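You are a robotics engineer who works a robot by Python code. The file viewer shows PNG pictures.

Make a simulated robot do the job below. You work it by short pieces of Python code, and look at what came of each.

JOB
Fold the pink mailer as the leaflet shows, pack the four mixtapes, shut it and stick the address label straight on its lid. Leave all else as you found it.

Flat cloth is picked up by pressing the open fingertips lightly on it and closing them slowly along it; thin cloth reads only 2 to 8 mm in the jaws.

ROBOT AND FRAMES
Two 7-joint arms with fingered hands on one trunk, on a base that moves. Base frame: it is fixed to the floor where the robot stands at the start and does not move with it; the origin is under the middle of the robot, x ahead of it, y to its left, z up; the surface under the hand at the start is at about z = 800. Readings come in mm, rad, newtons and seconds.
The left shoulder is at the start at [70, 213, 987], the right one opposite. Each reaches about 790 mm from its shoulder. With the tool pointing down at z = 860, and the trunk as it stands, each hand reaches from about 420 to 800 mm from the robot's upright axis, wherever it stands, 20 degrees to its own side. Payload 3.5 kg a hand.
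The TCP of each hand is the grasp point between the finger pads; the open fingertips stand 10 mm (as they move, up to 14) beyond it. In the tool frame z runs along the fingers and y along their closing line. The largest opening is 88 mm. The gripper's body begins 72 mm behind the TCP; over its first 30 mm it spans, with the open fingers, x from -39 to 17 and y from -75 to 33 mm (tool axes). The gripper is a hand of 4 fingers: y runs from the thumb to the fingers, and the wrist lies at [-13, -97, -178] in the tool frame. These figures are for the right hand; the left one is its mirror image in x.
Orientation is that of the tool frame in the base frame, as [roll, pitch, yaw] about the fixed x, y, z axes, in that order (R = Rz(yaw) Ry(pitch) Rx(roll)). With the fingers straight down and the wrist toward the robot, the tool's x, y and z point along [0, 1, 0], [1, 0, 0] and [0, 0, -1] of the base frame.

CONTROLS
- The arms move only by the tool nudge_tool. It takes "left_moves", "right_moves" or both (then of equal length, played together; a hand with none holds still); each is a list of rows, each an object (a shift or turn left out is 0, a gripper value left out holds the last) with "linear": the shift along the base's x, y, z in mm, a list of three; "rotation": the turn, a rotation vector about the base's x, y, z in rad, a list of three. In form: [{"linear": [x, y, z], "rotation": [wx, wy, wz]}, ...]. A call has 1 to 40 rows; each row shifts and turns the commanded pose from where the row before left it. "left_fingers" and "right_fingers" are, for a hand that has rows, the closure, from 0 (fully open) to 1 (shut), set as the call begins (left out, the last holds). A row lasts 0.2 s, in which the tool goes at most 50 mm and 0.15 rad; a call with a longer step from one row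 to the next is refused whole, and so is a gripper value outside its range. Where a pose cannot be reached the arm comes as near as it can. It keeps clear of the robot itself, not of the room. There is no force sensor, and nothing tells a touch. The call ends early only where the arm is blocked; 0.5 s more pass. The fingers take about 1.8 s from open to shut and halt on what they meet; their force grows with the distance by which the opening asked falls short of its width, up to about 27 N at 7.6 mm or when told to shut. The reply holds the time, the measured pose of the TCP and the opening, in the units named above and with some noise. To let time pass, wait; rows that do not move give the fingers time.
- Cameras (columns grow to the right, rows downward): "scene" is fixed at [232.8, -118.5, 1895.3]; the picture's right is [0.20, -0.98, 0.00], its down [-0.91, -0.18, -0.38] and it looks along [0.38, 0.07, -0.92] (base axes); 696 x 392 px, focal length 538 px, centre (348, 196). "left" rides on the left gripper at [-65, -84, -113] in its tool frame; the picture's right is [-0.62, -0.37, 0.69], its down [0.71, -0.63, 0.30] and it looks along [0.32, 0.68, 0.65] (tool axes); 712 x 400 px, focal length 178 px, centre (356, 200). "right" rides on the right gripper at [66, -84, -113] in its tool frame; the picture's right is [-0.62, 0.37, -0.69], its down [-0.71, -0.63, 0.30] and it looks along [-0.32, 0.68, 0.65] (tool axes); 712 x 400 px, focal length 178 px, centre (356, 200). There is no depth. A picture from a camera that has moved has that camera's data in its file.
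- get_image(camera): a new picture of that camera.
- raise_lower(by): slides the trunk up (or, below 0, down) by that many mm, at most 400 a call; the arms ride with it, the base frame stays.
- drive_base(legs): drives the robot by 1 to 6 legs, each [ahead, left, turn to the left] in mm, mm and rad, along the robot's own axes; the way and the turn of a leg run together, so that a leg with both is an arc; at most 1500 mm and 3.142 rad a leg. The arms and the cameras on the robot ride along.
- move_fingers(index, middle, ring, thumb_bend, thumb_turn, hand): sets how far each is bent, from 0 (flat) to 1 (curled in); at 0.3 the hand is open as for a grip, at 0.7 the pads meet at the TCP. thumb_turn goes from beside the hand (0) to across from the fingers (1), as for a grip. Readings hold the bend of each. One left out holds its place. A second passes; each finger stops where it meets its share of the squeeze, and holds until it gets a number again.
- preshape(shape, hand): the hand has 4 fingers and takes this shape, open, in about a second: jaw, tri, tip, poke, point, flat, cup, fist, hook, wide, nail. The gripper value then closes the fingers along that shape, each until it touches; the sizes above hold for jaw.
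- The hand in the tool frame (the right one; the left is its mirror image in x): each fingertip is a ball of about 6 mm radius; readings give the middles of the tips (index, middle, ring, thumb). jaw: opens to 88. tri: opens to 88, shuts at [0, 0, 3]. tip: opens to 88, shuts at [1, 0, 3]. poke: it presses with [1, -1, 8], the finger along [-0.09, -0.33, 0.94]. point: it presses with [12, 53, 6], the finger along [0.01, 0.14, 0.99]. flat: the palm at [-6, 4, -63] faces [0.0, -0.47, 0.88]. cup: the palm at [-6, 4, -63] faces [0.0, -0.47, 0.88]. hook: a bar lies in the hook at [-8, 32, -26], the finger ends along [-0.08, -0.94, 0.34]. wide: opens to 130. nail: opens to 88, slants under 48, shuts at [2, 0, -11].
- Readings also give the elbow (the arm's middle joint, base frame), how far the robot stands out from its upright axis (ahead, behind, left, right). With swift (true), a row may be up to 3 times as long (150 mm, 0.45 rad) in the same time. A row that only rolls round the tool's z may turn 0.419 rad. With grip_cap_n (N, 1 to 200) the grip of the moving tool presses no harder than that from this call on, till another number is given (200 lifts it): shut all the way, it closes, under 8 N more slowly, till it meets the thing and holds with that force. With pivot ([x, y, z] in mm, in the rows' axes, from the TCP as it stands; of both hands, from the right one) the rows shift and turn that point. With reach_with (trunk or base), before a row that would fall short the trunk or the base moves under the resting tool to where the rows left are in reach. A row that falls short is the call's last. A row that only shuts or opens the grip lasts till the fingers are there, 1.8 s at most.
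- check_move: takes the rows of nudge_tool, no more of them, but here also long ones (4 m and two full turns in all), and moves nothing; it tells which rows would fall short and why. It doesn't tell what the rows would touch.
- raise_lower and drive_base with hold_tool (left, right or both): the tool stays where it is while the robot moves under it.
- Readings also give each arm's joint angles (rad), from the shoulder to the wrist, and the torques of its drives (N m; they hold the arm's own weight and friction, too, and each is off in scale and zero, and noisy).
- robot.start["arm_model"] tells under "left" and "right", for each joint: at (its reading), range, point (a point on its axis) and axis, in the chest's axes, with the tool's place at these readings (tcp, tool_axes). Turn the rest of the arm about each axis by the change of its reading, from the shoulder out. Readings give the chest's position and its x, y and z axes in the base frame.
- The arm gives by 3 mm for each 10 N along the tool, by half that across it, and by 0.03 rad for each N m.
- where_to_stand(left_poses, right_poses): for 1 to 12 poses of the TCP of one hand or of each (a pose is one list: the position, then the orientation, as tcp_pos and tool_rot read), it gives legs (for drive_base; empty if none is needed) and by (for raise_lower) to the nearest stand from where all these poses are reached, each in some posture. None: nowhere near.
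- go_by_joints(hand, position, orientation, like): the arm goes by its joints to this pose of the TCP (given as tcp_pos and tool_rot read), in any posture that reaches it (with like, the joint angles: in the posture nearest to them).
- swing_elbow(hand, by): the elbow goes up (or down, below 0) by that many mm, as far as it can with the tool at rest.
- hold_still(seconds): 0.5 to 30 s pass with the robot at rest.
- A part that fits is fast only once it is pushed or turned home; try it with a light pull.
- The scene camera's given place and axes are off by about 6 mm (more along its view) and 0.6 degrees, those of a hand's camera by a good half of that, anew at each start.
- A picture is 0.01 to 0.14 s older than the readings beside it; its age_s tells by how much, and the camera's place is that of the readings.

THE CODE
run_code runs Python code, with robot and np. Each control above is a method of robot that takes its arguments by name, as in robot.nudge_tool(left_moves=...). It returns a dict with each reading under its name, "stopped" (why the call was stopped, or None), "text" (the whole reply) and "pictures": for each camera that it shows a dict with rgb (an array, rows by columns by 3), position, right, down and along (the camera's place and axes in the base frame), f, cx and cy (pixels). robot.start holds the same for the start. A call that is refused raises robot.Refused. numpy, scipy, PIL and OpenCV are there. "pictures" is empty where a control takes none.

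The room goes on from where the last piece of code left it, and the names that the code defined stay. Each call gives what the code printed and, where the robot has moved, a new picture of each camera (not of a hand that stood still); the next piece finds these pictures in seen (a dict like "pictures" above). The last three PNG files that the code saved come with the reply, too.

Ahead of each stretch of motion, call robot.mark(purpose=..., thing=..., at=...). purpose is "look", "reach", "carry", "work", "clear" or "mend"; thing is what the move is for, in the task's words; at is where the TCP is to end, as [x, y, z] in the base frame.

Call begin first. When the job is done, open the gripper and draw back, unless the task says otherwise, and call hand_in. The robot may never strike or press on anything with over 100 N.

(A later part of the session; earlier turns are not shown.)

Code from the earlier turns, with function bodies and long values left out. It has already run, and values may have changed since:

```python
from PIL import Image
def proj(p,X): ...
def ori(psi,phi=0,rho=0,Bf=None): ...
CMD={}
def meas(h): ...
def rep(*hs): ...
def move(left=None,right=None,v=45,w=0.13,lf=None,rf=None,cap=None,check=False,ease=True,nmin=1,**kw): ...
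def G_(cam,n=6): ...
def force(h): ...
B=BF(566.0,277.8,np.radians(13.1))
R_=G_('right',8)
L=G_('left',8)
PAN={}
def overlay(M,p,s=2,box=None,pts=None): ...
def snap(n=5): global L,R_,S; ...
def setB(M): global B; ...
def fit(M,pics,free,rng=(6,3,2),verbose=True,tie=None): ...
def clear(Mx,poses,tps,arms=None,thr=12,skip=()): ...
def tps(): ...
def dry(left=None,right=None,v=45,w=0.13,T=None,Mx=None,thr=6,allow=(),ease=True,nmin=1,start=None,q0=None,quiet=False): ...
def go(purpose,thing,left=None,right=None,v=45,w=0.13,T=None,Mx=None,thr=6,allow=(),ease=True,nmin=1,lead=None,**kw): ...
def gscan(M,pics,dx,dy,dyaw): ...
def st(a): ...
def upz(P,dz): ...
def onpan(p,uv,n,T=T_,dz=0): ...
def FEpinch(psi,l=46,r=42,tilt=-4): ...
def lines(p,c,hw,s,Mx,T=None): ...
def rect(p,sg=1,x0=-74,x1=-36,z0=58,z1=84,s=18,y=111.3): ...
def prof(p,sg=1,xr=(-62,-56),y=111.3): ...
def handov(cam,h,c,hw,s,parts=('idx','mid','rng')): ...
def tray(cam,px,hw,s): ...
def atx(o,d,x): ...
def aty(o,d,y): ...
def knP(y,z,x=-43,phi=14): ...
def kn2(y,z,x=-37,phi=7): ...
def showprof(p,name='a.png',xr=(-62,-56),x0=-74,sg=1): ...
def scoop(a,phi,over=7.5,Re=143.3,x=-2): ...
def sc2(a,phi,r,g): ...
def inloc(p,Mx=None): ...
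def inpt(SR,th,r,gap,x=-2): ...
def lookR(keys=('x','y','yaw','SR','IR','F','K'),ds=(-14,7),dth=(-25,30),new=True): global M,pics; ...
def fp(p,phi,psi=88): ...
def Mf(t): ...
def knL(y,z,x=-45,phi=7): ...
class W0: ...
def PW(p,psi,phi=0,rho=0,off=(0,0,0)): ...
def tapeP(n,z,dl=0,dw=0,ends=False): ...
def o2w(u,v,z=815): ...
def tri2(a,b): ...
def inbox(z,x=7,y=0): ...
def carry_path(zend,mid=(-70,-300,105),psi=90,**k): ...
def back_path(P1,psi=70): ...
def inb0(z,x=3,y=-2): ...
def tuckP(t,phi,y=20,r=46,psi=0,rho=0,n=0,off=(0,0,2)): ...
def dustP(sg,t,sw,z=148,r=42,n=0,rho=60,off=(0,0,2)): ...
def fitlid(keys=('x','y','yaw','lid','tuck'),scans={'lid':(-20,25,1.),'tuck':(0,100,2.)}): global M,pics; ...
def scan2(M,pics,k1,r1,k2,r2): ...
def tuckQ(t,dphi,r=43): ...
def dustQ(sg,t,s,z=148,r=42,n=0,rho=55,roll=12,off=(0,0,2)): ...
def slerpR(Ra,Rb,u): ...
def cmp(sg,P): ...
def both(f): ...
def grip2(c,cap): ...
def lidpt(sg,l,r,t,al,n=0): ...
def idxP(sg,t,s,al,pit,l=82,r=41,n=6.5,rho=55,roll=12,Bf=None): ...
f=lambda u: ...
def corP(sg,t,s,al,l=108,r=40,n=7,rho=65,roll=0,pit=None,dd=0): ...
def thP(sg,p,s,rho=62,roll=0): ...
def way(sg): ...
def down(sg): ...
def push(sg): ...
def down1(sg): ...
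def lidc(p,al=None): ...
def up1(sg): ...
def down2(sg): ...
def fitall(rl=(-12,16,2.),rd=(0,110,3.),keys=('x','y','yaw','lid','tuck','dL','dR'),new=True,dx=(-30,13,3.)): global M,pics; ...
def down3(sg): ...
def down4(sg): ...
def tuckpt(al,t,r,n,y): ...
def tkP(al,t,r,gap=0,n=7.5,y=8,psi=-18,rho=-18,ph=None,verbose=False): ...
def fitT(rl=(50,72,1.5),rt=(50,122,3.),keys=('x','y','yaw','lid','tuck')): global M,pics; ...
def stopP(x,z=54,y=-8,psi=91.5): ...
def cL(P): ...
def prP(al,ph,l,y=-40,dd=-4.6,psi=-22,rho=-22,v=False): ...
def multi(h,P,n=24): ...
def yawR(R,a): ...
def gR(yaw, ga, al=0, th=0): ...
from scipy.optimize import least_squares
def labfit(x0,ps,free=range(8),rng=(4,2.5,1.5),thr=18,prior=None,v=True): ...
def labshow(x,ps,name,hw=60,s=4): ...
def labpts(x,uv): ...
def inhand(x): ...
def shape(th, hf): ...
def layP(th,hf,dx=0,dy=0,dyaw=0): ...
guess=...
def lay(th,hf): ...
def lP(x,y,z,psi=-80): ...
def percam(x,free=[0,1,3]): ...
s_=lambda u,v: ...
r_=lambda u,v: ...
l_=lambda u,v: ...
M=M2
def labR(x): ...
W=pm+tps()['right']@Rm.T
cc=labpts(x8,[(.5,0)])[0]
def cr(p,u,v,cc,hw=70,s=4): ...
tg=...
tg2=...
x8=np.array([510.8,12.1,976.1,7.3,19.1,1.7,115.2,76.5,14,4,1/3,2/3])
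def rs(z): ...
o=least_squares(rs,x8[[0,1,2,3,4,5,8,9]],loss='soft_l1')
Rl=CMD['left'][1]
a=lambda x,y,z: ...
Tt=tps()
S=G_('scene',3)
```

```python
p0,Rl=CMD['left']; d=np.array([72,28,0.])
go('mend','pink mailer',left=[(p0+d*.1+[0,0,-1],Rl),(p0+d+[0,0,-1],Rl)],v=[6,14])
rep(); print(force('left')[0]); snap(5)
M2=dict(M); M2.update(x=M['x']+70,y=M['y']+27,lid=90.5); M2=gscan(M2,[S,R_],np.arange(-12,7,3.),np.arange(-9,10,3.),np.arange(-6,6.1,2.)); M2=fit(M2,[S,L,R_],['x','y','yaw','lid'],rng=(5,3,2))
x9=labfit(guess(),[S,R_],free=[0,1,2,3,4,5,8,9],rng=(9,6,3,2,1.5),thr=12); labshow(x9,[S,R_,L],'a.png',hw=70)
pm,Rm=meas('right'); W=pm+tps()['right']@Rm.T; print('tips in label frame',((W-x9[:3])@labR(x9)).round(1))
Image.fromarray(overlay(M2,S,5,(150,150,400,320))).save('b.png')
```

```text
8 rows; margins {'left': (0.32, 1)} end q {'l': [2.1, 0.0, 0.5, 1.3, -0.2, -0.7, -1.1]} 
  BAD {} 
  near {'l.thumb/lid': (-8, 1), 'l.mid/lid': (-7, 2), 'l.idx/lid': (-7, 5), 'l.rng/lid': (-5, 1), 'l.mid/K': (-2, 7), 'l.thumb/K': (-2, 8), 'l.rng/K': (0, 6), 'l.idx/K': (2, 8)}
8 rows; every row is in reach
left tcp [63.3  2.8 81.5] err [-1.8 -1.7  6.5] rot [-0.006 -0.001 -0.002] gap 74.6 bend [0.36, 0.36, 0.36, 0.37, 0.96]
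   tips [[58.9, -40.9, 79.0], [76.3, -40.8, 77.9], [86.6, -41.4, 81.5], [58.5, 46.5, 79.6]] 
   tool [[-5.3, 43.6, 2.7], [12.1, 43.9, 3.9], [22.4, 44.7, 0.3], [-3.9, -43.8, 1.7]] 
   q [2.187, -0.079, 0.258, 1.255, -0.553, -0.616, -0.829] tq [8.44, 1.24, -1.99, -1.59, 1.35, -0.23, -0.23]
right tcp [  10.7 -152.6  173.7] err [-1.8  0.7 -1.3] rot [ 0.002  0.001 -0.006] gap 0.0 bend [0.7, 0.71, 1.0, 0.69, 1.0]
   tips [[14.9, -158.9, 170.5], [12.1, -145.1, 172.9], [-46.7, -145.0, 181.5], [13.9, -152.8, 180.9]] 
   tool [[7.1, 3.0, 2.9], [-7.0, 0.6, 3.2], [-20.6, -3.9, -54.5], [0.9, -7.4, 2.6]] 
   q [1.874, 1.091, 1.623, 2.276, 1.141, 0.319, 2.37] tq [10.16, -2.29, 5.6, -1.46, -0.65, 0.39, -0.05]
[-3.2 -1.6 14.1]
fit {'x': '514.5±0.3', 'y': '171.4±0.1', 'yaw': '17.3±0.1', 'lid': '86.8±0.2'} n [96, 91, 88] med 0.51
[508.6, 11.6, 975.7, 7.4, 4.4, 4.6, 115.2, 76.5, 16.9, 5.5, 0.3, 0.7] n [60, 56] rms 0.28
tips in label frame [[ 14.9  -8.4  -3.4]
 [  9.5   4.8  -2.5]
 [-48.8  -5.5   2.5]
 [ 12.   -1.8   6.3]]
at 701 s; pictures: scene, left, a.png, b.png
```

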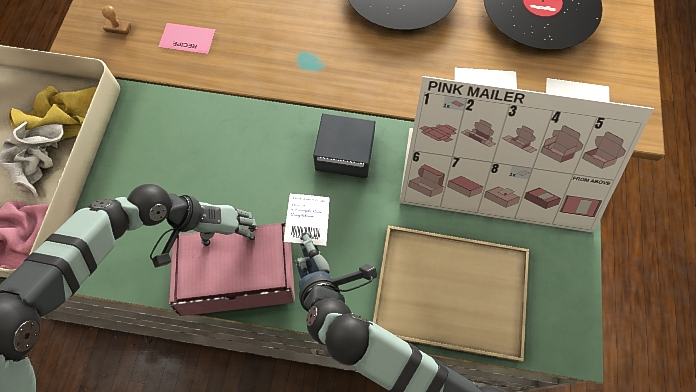

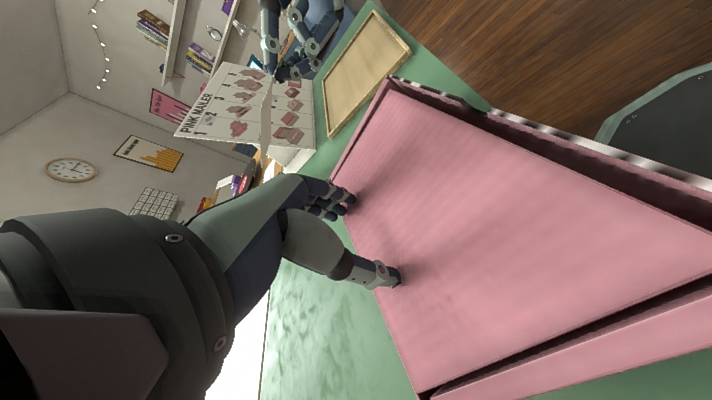

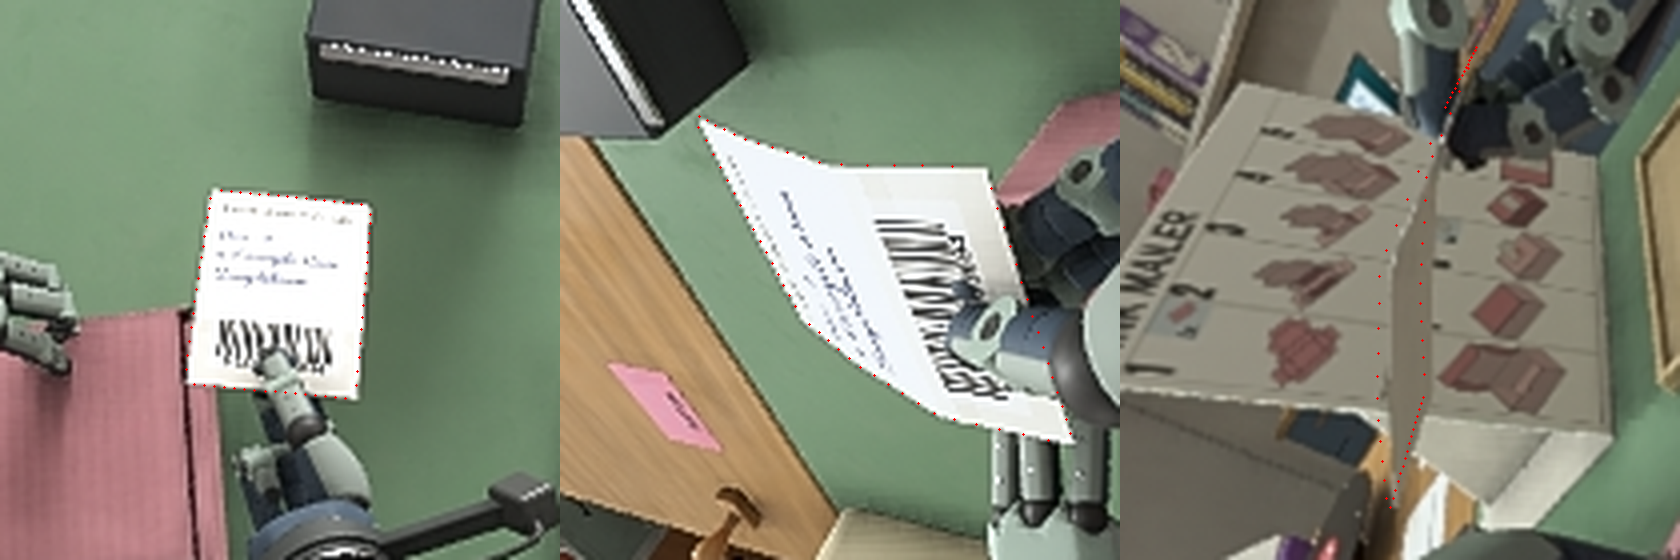

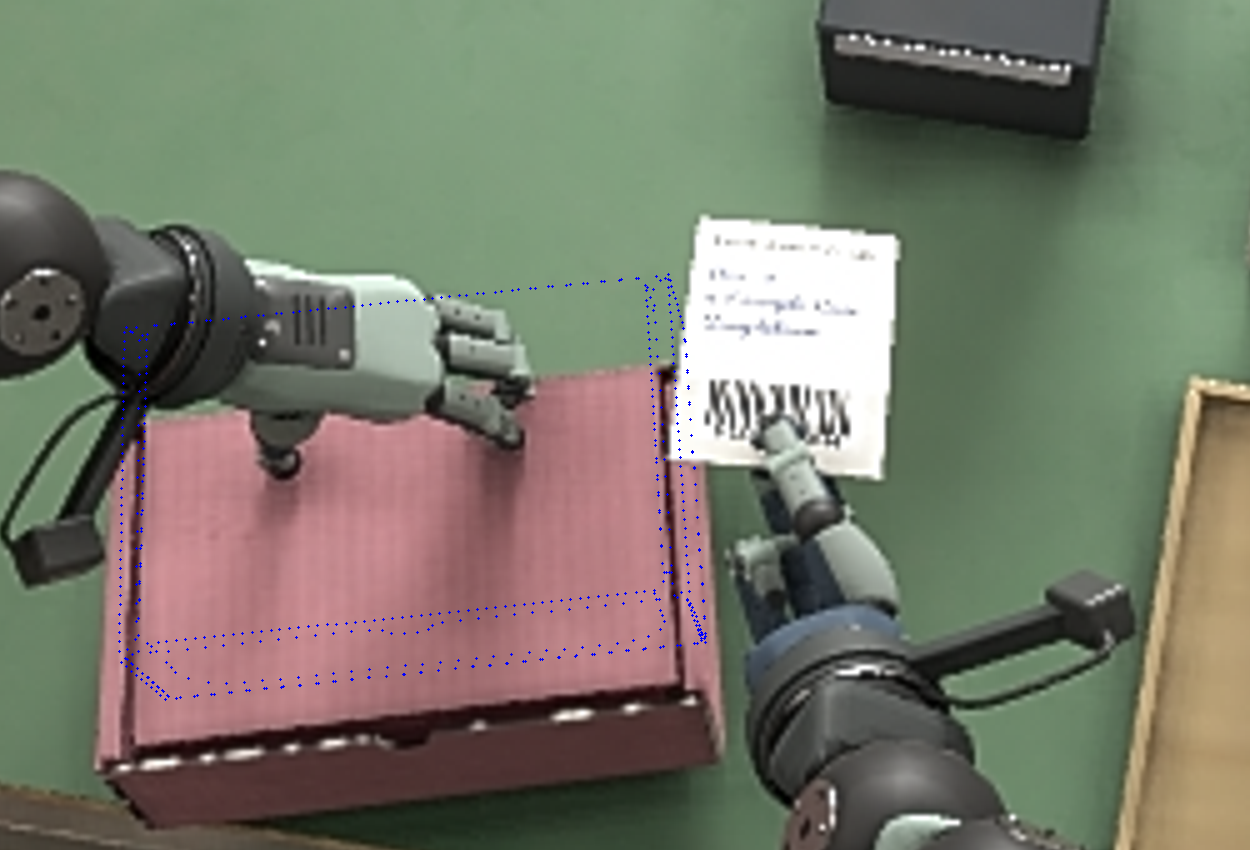

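```python
best=[]
for ry in (0,4,8,12):
  for lid in (90.5,95):
    for dx in (0,7,14):
        M3=dict(M); M3.update(ry=ry,lid=lid,x=M['x']+dx*.95,y=M['y']+dx*.3,z=802+70*np.sin(np.radians(ry)))
        M3=fit(M3,[S,L,R_],['x','y','yaw','z','ry','lid','K'],rng=(6,4,2),verbose=False)
        best.append([round(M3[k],1) for k in ('x','y','yaw','z','ry','lid','K')]); 
for b in best: print(b)
Image.fromarray(L['rgb']).crop((300,40,712,400)).resize((1236,1080),Image.BICUBIC).save('a.png')
Image.fromarray(R_['rgb']).crop((300,120,520,340)).resize((1100,1100),Image.BICUBIC).save('b.png')
```

```text
[463.7, 152.7, 17.5, 808.0, 2.5, 88.1, 89.6]
[464.1, 152.9, 17.7, 807.1, 5.1, 88.0, 89.6]
[468.7, 154.4, 17.8, 807.0, 5.2, 89.9, 88.4]
[463.7, 152.6, 17.7, 807.8, 2.4, 91.2, 88.7]
[463.9, 152.8, 17.8, 807.0, 5.3, 97.2, 90.1]
[467.8, 154.1, 17.8, 807.2, 5.2, 90.7, 87.7]
[462.2, 151.9, 17.9, 810.5, 6.5, 90.8, 88.7]
[461.6, 151.5, 17.9, 811.8, 8.0, 96.7, 84.2]
[470.4, 154.6, 17.9, 809.0, 7.0, 88.6, 91.4]
[462.4, 152.1, 17.8, 809.7, 5.7, 90.8, 88.6]
[463.9, 152.4, 17.9, 810.2, 7.3, 94.3, 85.8]
[470.4, 154.6, 17.9, 809.0, 7.0, 88.7, 91.4]
[463.3, 151.8, 17.8, 813.2, 6.7, 89.4, 87.3]
[470.4, 154.5, 17.9, 809.2, 7.1, 88.7, 91.4]
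[466.7, 153.2, 18.1, 810.0, 9.3, 86.3, 87.9]
[461.3, 151.4, 18.0, 811.8, 8.4, 90.5, 88.8]
[469.7, 154.4, 17.9, 808.9, 7.7, 87.6, 90.5]
[470.4, 154.5, 17.9, 809.2, 7.1, 88.8, 91.5]
[462.5, 153.7, 17.9, 813.5, 7.0, 89.2, 87.3]
[466.9, 155.1, 18.0, 811.3, 10.3, 86.9, 89.7]
[481.0, 160.0, 18.6, 809.6, 9.2, 76.8, 98.9]
[461.4, 151.5, 17.9, 812.1, 8.3, 96.8, 84.3]
[469.0, 155.8, 17.9, 811.2, 8.9, 89.7, 92.2]
[480.6, 158.6, 16.9, 809.1, 9.0, 75.4, 99.8]
at 701 s; pictures: a.png, b.png
```

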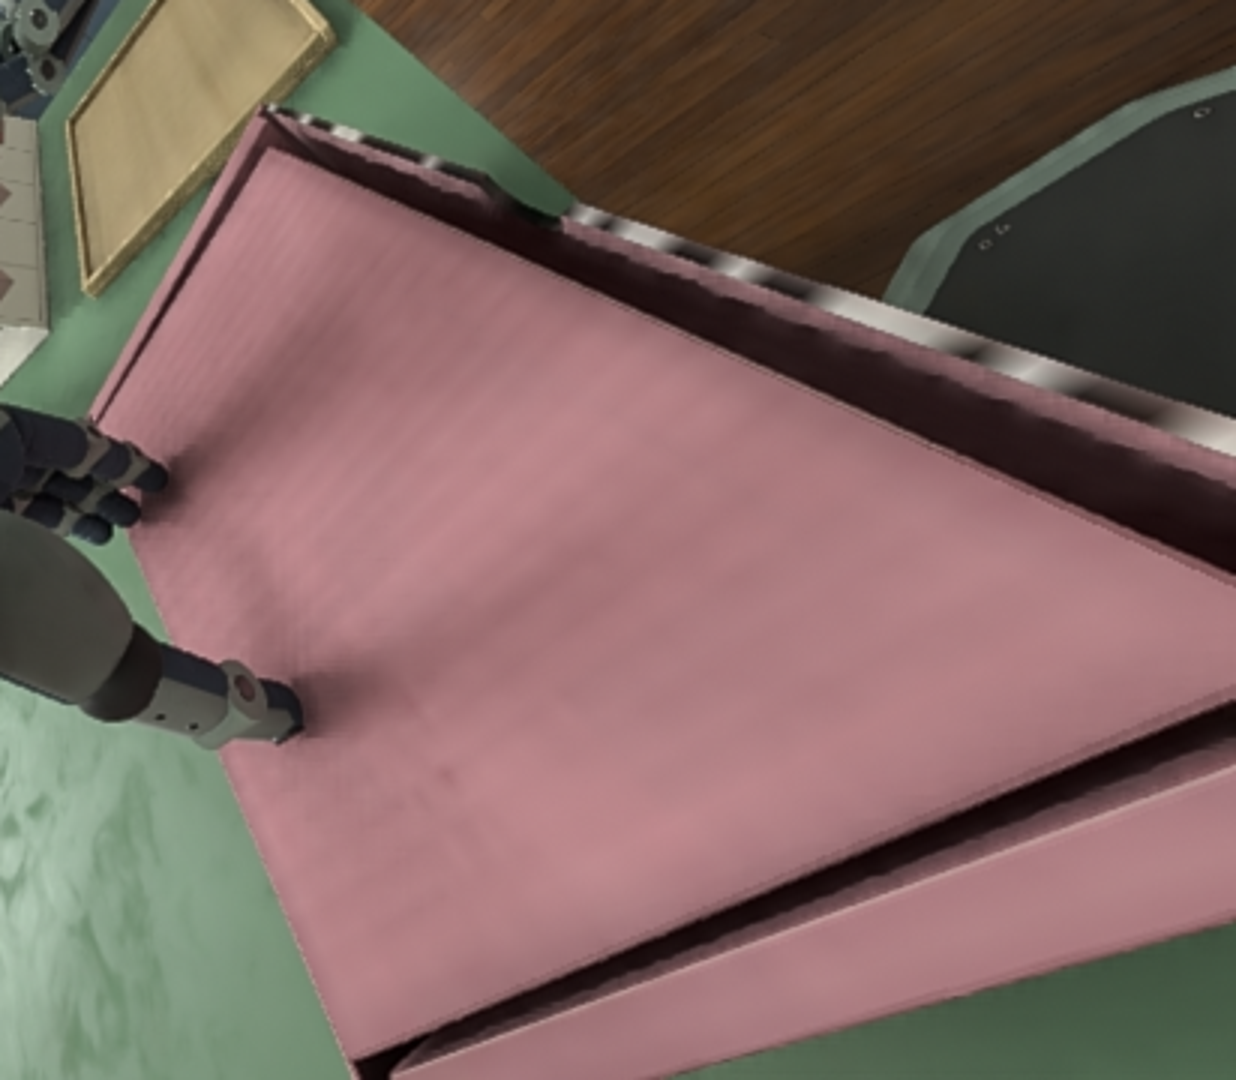

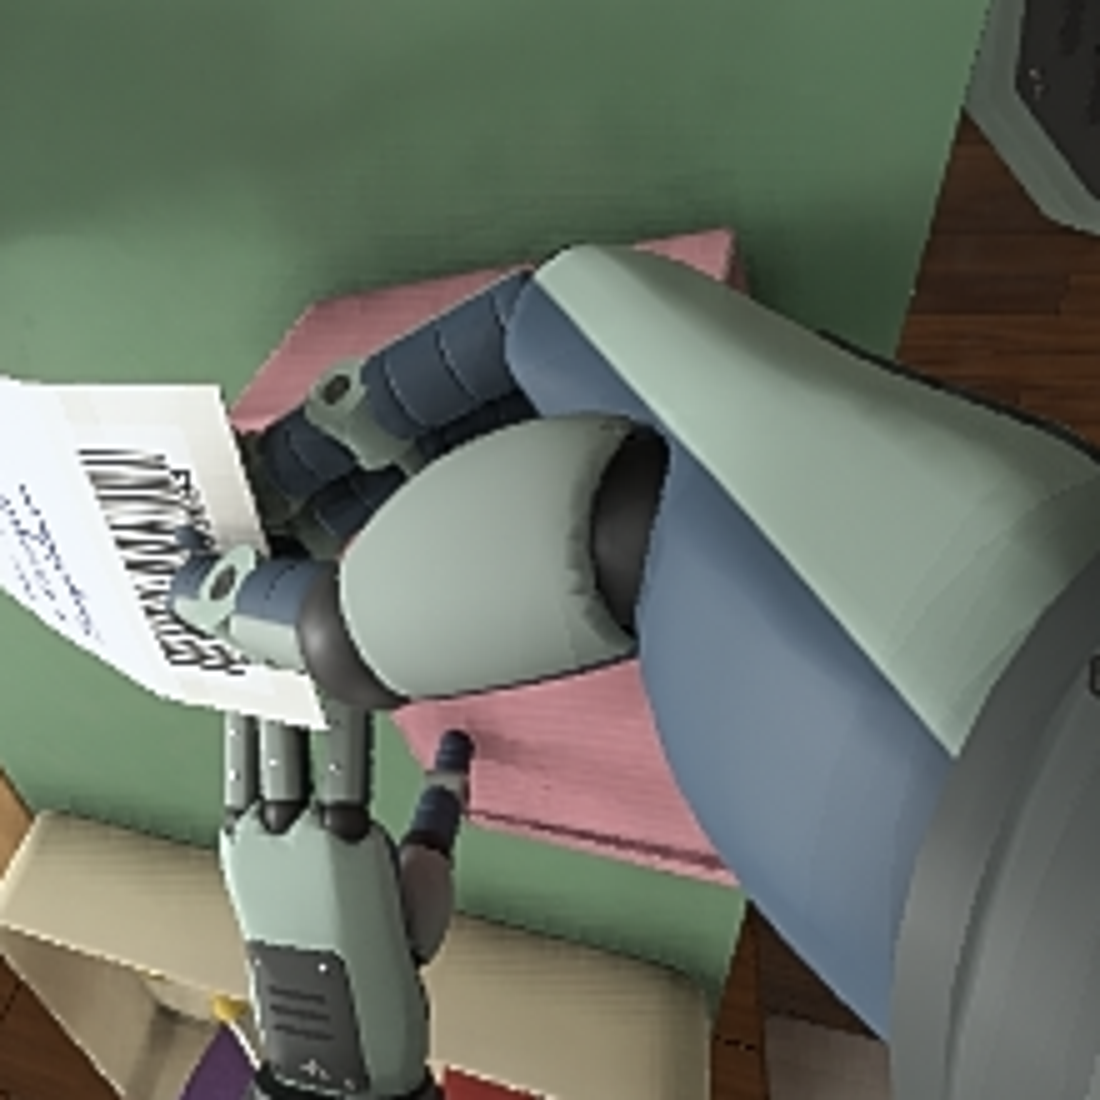

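```python
p0,Rl=CMD['left']; ex=B.R[:,0]
go('mend','pink mailer',left=[(p0-ex*14+[0,0,1],Rl),(p0-ex*26+[0,0,3],Rl),(p0-ex*32+[0,0,24],Rl)],v=[6,6,10])
rep(); snap(5)
for dx in (0,6):
    M3=dict(M); M3.update(lid=90.5,x=M['x']+dx*.95,y=M['y']+dx*.3); M3=fit(M3,[S,L,R_],['x','y','yaw','lid','K'],rng=(6,4,2))
Image.fromarray(overlay(M3,L,3,(300,40,712,400))).save('a.png'); Image.fromarray(overlay(M3,S,6,(150,190,330,330))).save('b.png')
```

```text
8 rows; margins {'left': (0.34, 1)} end q {'l': [2.3, 0.0, 0.5, 1.4, -0.3, -0.6, -1.0]} 
  BAD {} 
  near {'l.idx/lid': (-7, 1), 'l.mid/lid': (-7, 3), 'l.thumb/lid': (-6, 1), 'l.mid/K': (-6, 2), 'l.rng/lid': (-2, 4), 'l.rng/K': (-1, 4)}
8 rows; every row is in reach
left tcp [32.8  5.3 98.6] err [-0.3  0.7 -0.4] rot [-0.003 -0.     0.003] gap 74.7 bend [0.36, 0.36, 0.36, 0.36, 0.98]
   tips [[28.7, -37.8, 96.0], [43.1, -37.7, 95.6], [56.3, -38.8, 98.4], [31.3, 49.1, 95.2]] 
   tool [[-5.2, 43.0, 2.7], [9.2, 43.2, 3.1], [22.4, 44.7, 0.3], [-0.4, -43.8, 3.3]] 
   q [2.325, -0.084, 0.257, 1.447, -0.555, -0.545, -0.824] tq [12.76, 3.45, 0.87, -3.39, -0.63, 0.37, 0.07]
right tcp [  12.3 -152.   173.2] err [-0.2  1.3 -1.8] rot [ 0.002  0.001 -0.004] gap 0.0 bend [0.7, 0.71, 1.0, 0.69, 1.0]
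   tips [[16.6, -158.1, 170.8], [13.7, -144.4, 172.4], [-45.1, -144.5, 181.0], [14.6, -150.1, 179.7]] 
   tool [[7.0, 2.2, 3.0], [-7.0, 0.6, 3.2], [-20.6, -3.9, -54.5], [-1.3, -6.7, 2.2]] 
   q [1.876, 1.093, 1.623, 2.279, 1.143, 0.318, 2.37] tq [9.39, -1.89, 5.53, -1.76, -0.73, 0.35, -0.09]
fit {'x': '460.0±0.2', 'y': '153.1±0.1', 'yaw': '18.1±0.1', 'lid': '85.8±0.2', 'K': '89.0±0.2'} n [258, 198, 67] med 0.46
fit {'x': '467.0±0.1', 'y': '155.8±0.1', 'yaw': '18.0±0.0', 'lid': '89.0±0.1', 'K': '91.4±0.1'} n [239, 268, 68] med 0.47
at 703 s; pictures: scene, left, a.png, b.png
```

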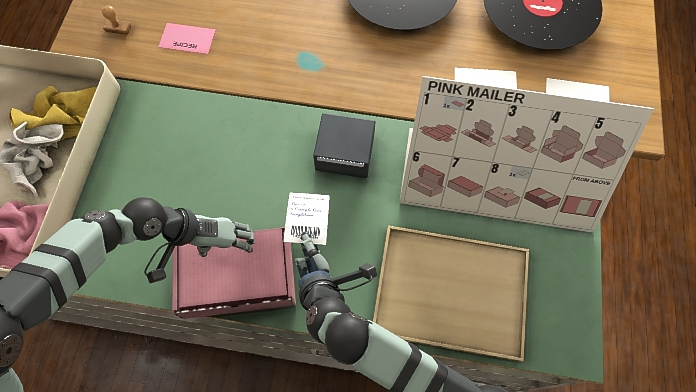

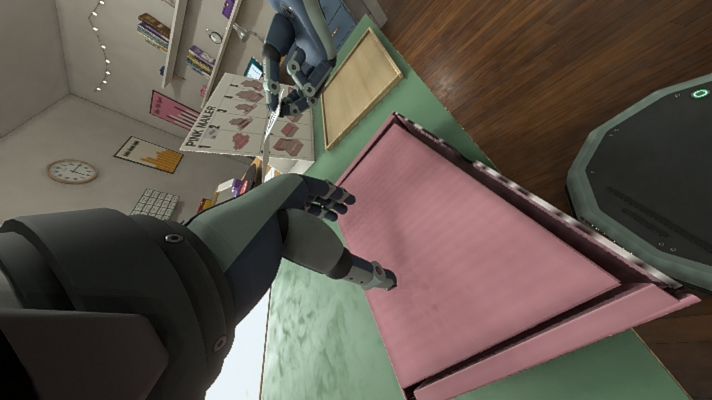

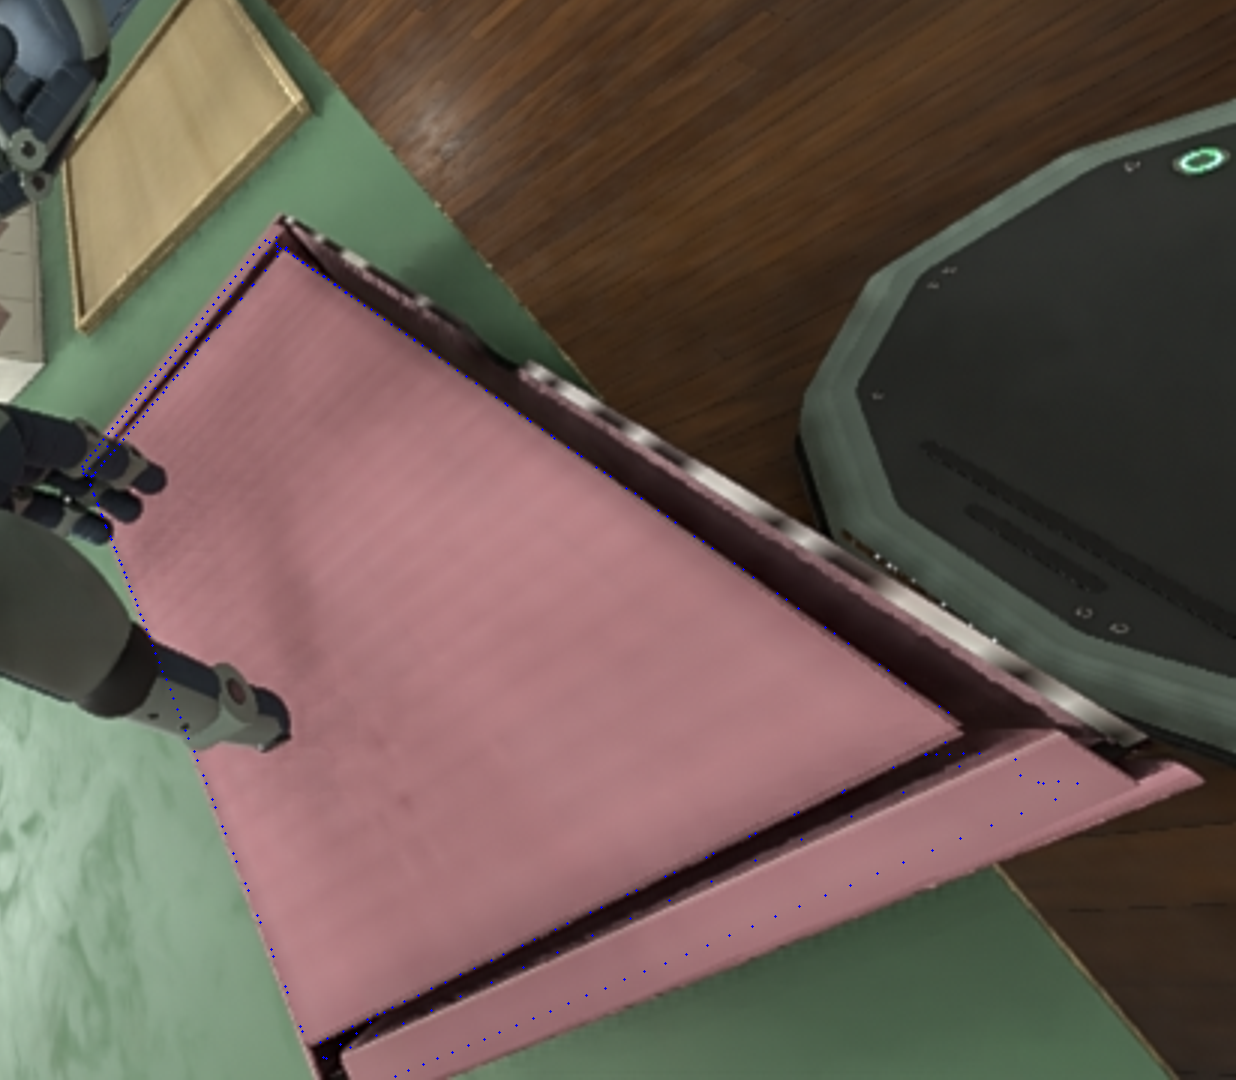

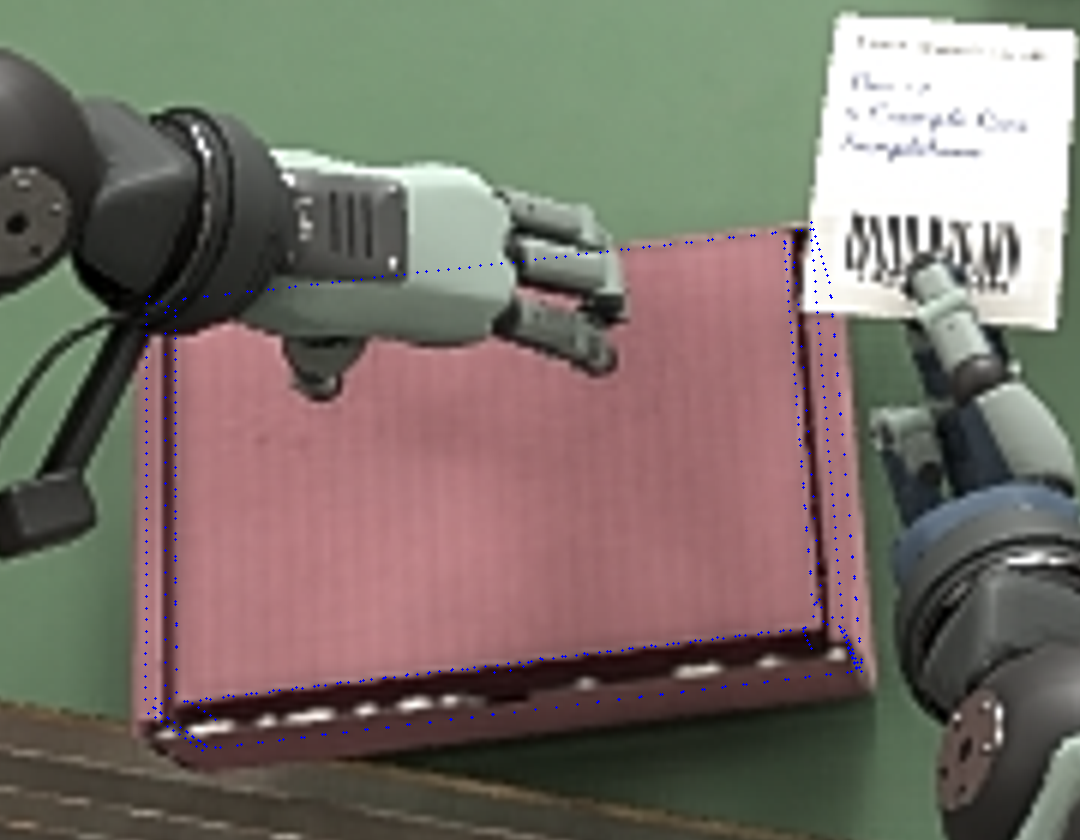

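```python
M3=dict(M); M3.update(x=460.5,y=151.8,yaw=18.0,K=84,lid=96); M3=fit(M3,[S,L,R_],['x','y','yaw','lid','K'],rng=(3,2)); M=M3; setB(M)
Tl=tps()['left']; psi=-104.5; Rp=ori(psi,0,0,B); rel=Tl@ori(psi,0,0).T; print(rel.round(1))
fx=max(rel[2,0],rel[3,0])
def pP(x,z,y=0): return B.w((x-fx,y-(rel[2,1]+rel[3,1])/2,z)),Rp   # x: box x of the leading tip centres
Rl=CMD['left'][1]
path=[(B.w((-40,3,102)),slerpR(Rl,Rp,.6)),pP(-86,96),pP(-90,74),pP(-86,60),pP(-76,58),pP(-2,58)]
ok,_,_=dry(left=path[:4],v=[35,30,16,10]); 
print(clear(M,{'left':pP(-77,58)},tps(),None,8))
move(left=path,v=[35,30,16,10,10,16],check=True)
```

```text
fit {'x': '459.8±0.1', 'y': '150.6±0.1', 'yaw': '18.1±0.0', 'lid': '96.6±0.1', 'K': '84.6±0.1'} n [311, 267, 113] med 0.41
[[-15.8 -40.3  -2.7]
 [ -1.9 -44.1  -3.1]
 [ 10.5 -48.9  -0.3]
 [ 10.6  42.5  -3.3]]
8 rows; margins {'left': (0.33, 1)} end q {'l': [2.4, 0.1, 0.6, 1.9, -0.2, -0.4, -1.3]} 
  BAD {} 
  near {}
{'l.thumb/F': 0, 'l.rng/F': 1}
15 rows; every row is in reach
at 703 s; pictures: scene
```

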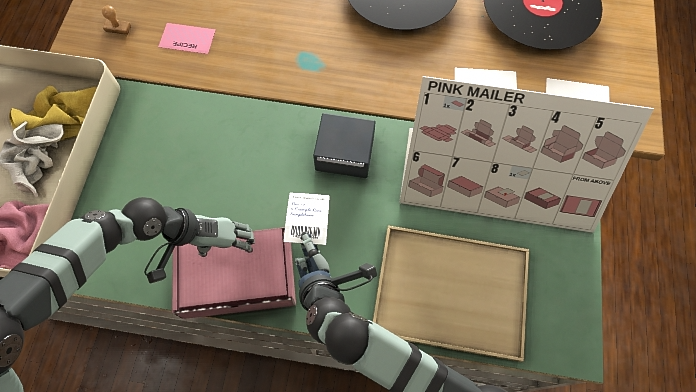

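```python
go('mend','pink mailer',left=path,v=[35,30,16,10,10,16])
rep(); print(force('left')[0]); snap(5)
M2=dict(M); M2.update(x=M['x']+75*np.cos(B.yaw),y=M['y']+75*np.sin(B.yaw)); M2=gscan(M2,[S,L],np.arange(-9,10,3.),np.arange(-9,10,3.),np.arange(-6,6.1,2.)); M2=fit(M2,[S,L,R_],['x','y','yaw','lid','K'],rng=(4,3,2))
Image.fromarray(overlay(M2,S,5,(120,150,370,320))).save('b.png')
```

```text
15 rows; margins {'left': (0.34, 1)} end q {'l': [2.2, 0.1, 0.7, 1.6, -0.0, -0.6, -1.4]} 
  BAD {} 
  near {'l.thumb/F': (-8, 10), 'l.thumb/lid': (-8, 11), 'l.rng/F': (-7, 10), 'l.idx/lid': (-7, 13), 'l.mid/F': (-6, 11), 'l.mid/lid': (-6, 12), 'l.idx/F': (-6, 12), 'l.rng/lid': (-6, 14), 'l.thumb/tuck': (-5, 11), 'l.rng/tuck': (-5, 11), 'l.mid/tuck': (-4, 12), 'l.idx/tuck': (-3, 13)}
15 rows; every row is in reach
left tcp [-14.5   5.5  56.6] err [-1.9  2.4 -1.4] rot [ 0.001 -0.002  0.003] gap 73.5 bend [0.36, 0.36, 0.36, 0.37, 0.98]
   tips [[-30.2, -34.8, 53.8], [-16.3, -38.6, 53.4], [-2.1, -43.0, 56.5], [-4.1, 47.8, 54.6]] 
   tool [[-5.2, 43.0, 2.7], [9.2, 43.2, 3.1], [24.0, 44.0, 0.1], [-0.4, -43.5, 2.1]] 
   q [2.283, -0.129, 0.234, 1.538, -0.649, -0.541, -1.045] tq [12.15, 2.58, 0.72, -3.44, -0.55, 0.5, 0.05]
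right tcp [  13.2 -150.9  173.1] err [-0.5  1.4 -1.9] rot [ 0.001  0.001 -0.003] gap 0.0 bend [0.7, 0.71, 1.0, 0.7, 1.0]
   tips [[17.5, -156.9, 172.0], [14.6, -143.4, 172.3], [-44.2, -143.3, 180.8], [16.0, -149.0, 180.3]] 
   tool [[6.8, 0.9, 2.9], [-7.0, 0.6, 3.2], [-20.6, -3.9, -54.5], [-1.2, -7.4, 2.7]] 
   q [1.876, 1.093, 1.623, 2.279, 1.143, 0.318, 2.37] tq [10.0, -1.46, 5.67, -1.59, -0.72, 0.34, -0.08]
[-0.9  1.3  2.7]
fit {'x': '526.1±0.1', 'y': '178.1±0.1', 'yaw': '18.4±0.1', 'lid': '104.3±0.4', 'K': '80.6±0.2'} n [271, 106, 77] med 0.39
at 706 s; pictures: scene, left, b.png
```

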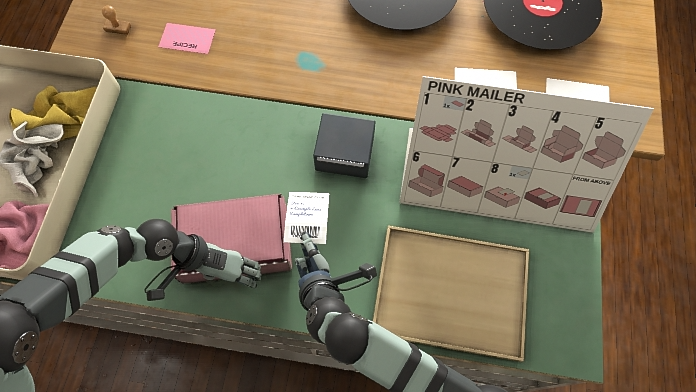

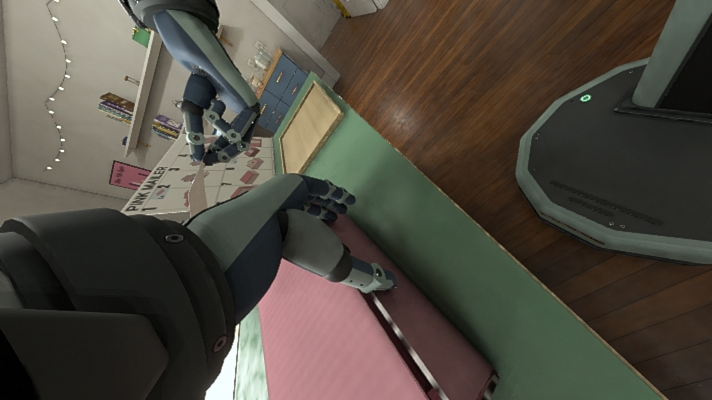

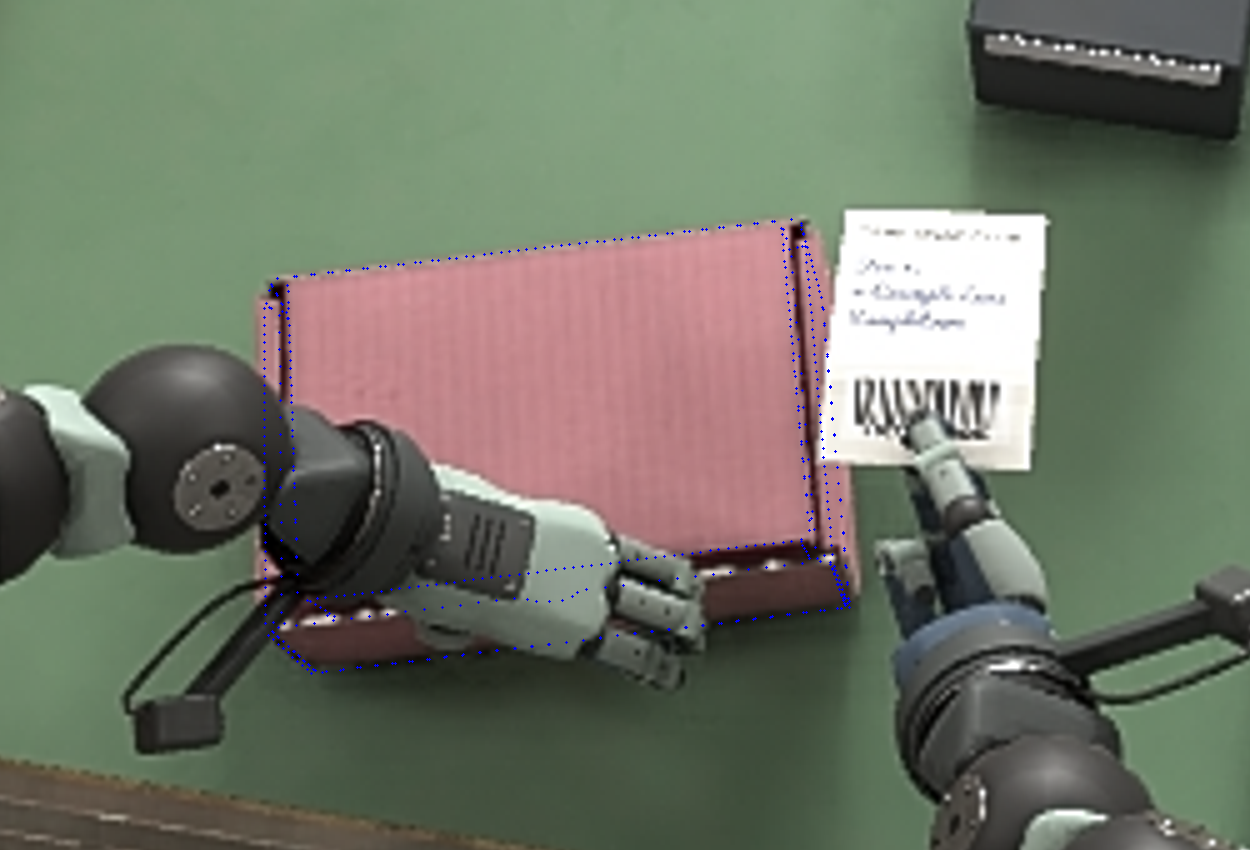

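```python
for k in ('base','K','F','eKL','SL','TL','IL'): print(k,np.round(PAN[k]['poly'],1).tolist(),PAN[k].get('hp'))
for F0 in (90,94):
  for K0 in (82,86):
    M3=dict(M2); M3.update(F=F0,K=K0,lid=180.5-K0); M3=fit(M3,[S,L,R_],['x','y','yaw','lid','K','F'],rng=(3,2))
S=G_('scene',12)
Image.fromarray(S['rgb']).crop((160,180,310,300)).resize((1350,1080),Image.LANCZOS).save('a.png')
Image.fromarray(L['rgb']).crop((220,180,540,400)).resize((1440,990),Image.BICUBIC).save('b.png')
Image.fromarray(R_['rgb']).resize((1424,800),Image.BICUBIC).save('c.png')
```

```text
base [[-68.5, -110.3], [68.5, -110.3], [68.5, 110.3], [-68.5, 110.3]] [0. 0. 0.]
K [[68.5, -108.8], [136.8, -108.8], [136.8, 108.8], [68.5, 108.8]] [68.5  0.   0. ]
F [[-68.5, -108.8], [-68.5, 108.8], [-136.8, 108.8], [-136.8, 10.5], [-131.6, 9.1], [-127.7, 5.2], [-126.3, 0.0], [-127.7, -5.2], [-131.6, -9.1], [-136.8, -10.5], [-136.8, -108.8]] [-68.5   0.    0. ]
eKL [[71.0, 108.8], [71.0, 171.0], [74.0, 173.8], [118.5, 173.8], [132.0, 148.0], [134.8, 108.8]] [  0.  108.8   0. ]
SL [[-69.5, 110.3], [-69.5, 180.5], [69.5, 180.5], [69.5, 110.3]] [  0.  110.3   0. ]
TL [[-65.7, 180.5], [-65.7, 186.7], [65.7, 186.7], [65.7, 180.5]] [  0.  180.5   0. ]
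IL [[-65.7, 186.7], [-63.0, 254.5], [63.0, 254.5], [65.7, 186.7]] [  0.  186.7   0. ]
fit {'x': '526.0±0.1', 'y': '177.9±0.1', 'yaw': '18.3±0.1', 'lid': '104.4±0.4', 'K': '80.5±0.2', 'F': '90.3±0.2'} n [260, 103, 77] med 0.33
fit {'x': '526.0±0.1', 'y': '177.8±0.1', 'yaw': '18.3±0.1', 'lid': '95.6±0.6', 'K': '85.6±0.4', 'F': '90.4±0.2'} n [176, 125, 72] med 0.41
fit {'x': '526.0±0.1', 'y': '177.9±0.1', 'yaw': '18.3±0.1', 'lid': '104.4±0.4', 'K': '80.5±0.2', 'F': '95.1±0.2'} n [252, 103, 80] med 0.29
fit {'x': '526.0±0.1', 'y': '177.8±0.1', 'yaw': '18.3±0.1', 'lid': '95.7±0.6', 'K': '85.6±0.4', 'F': '95.1±0.2'} n [175, 124, 73] med 0.40
at 706 s; pictures: a.png, b.png, c.png
```

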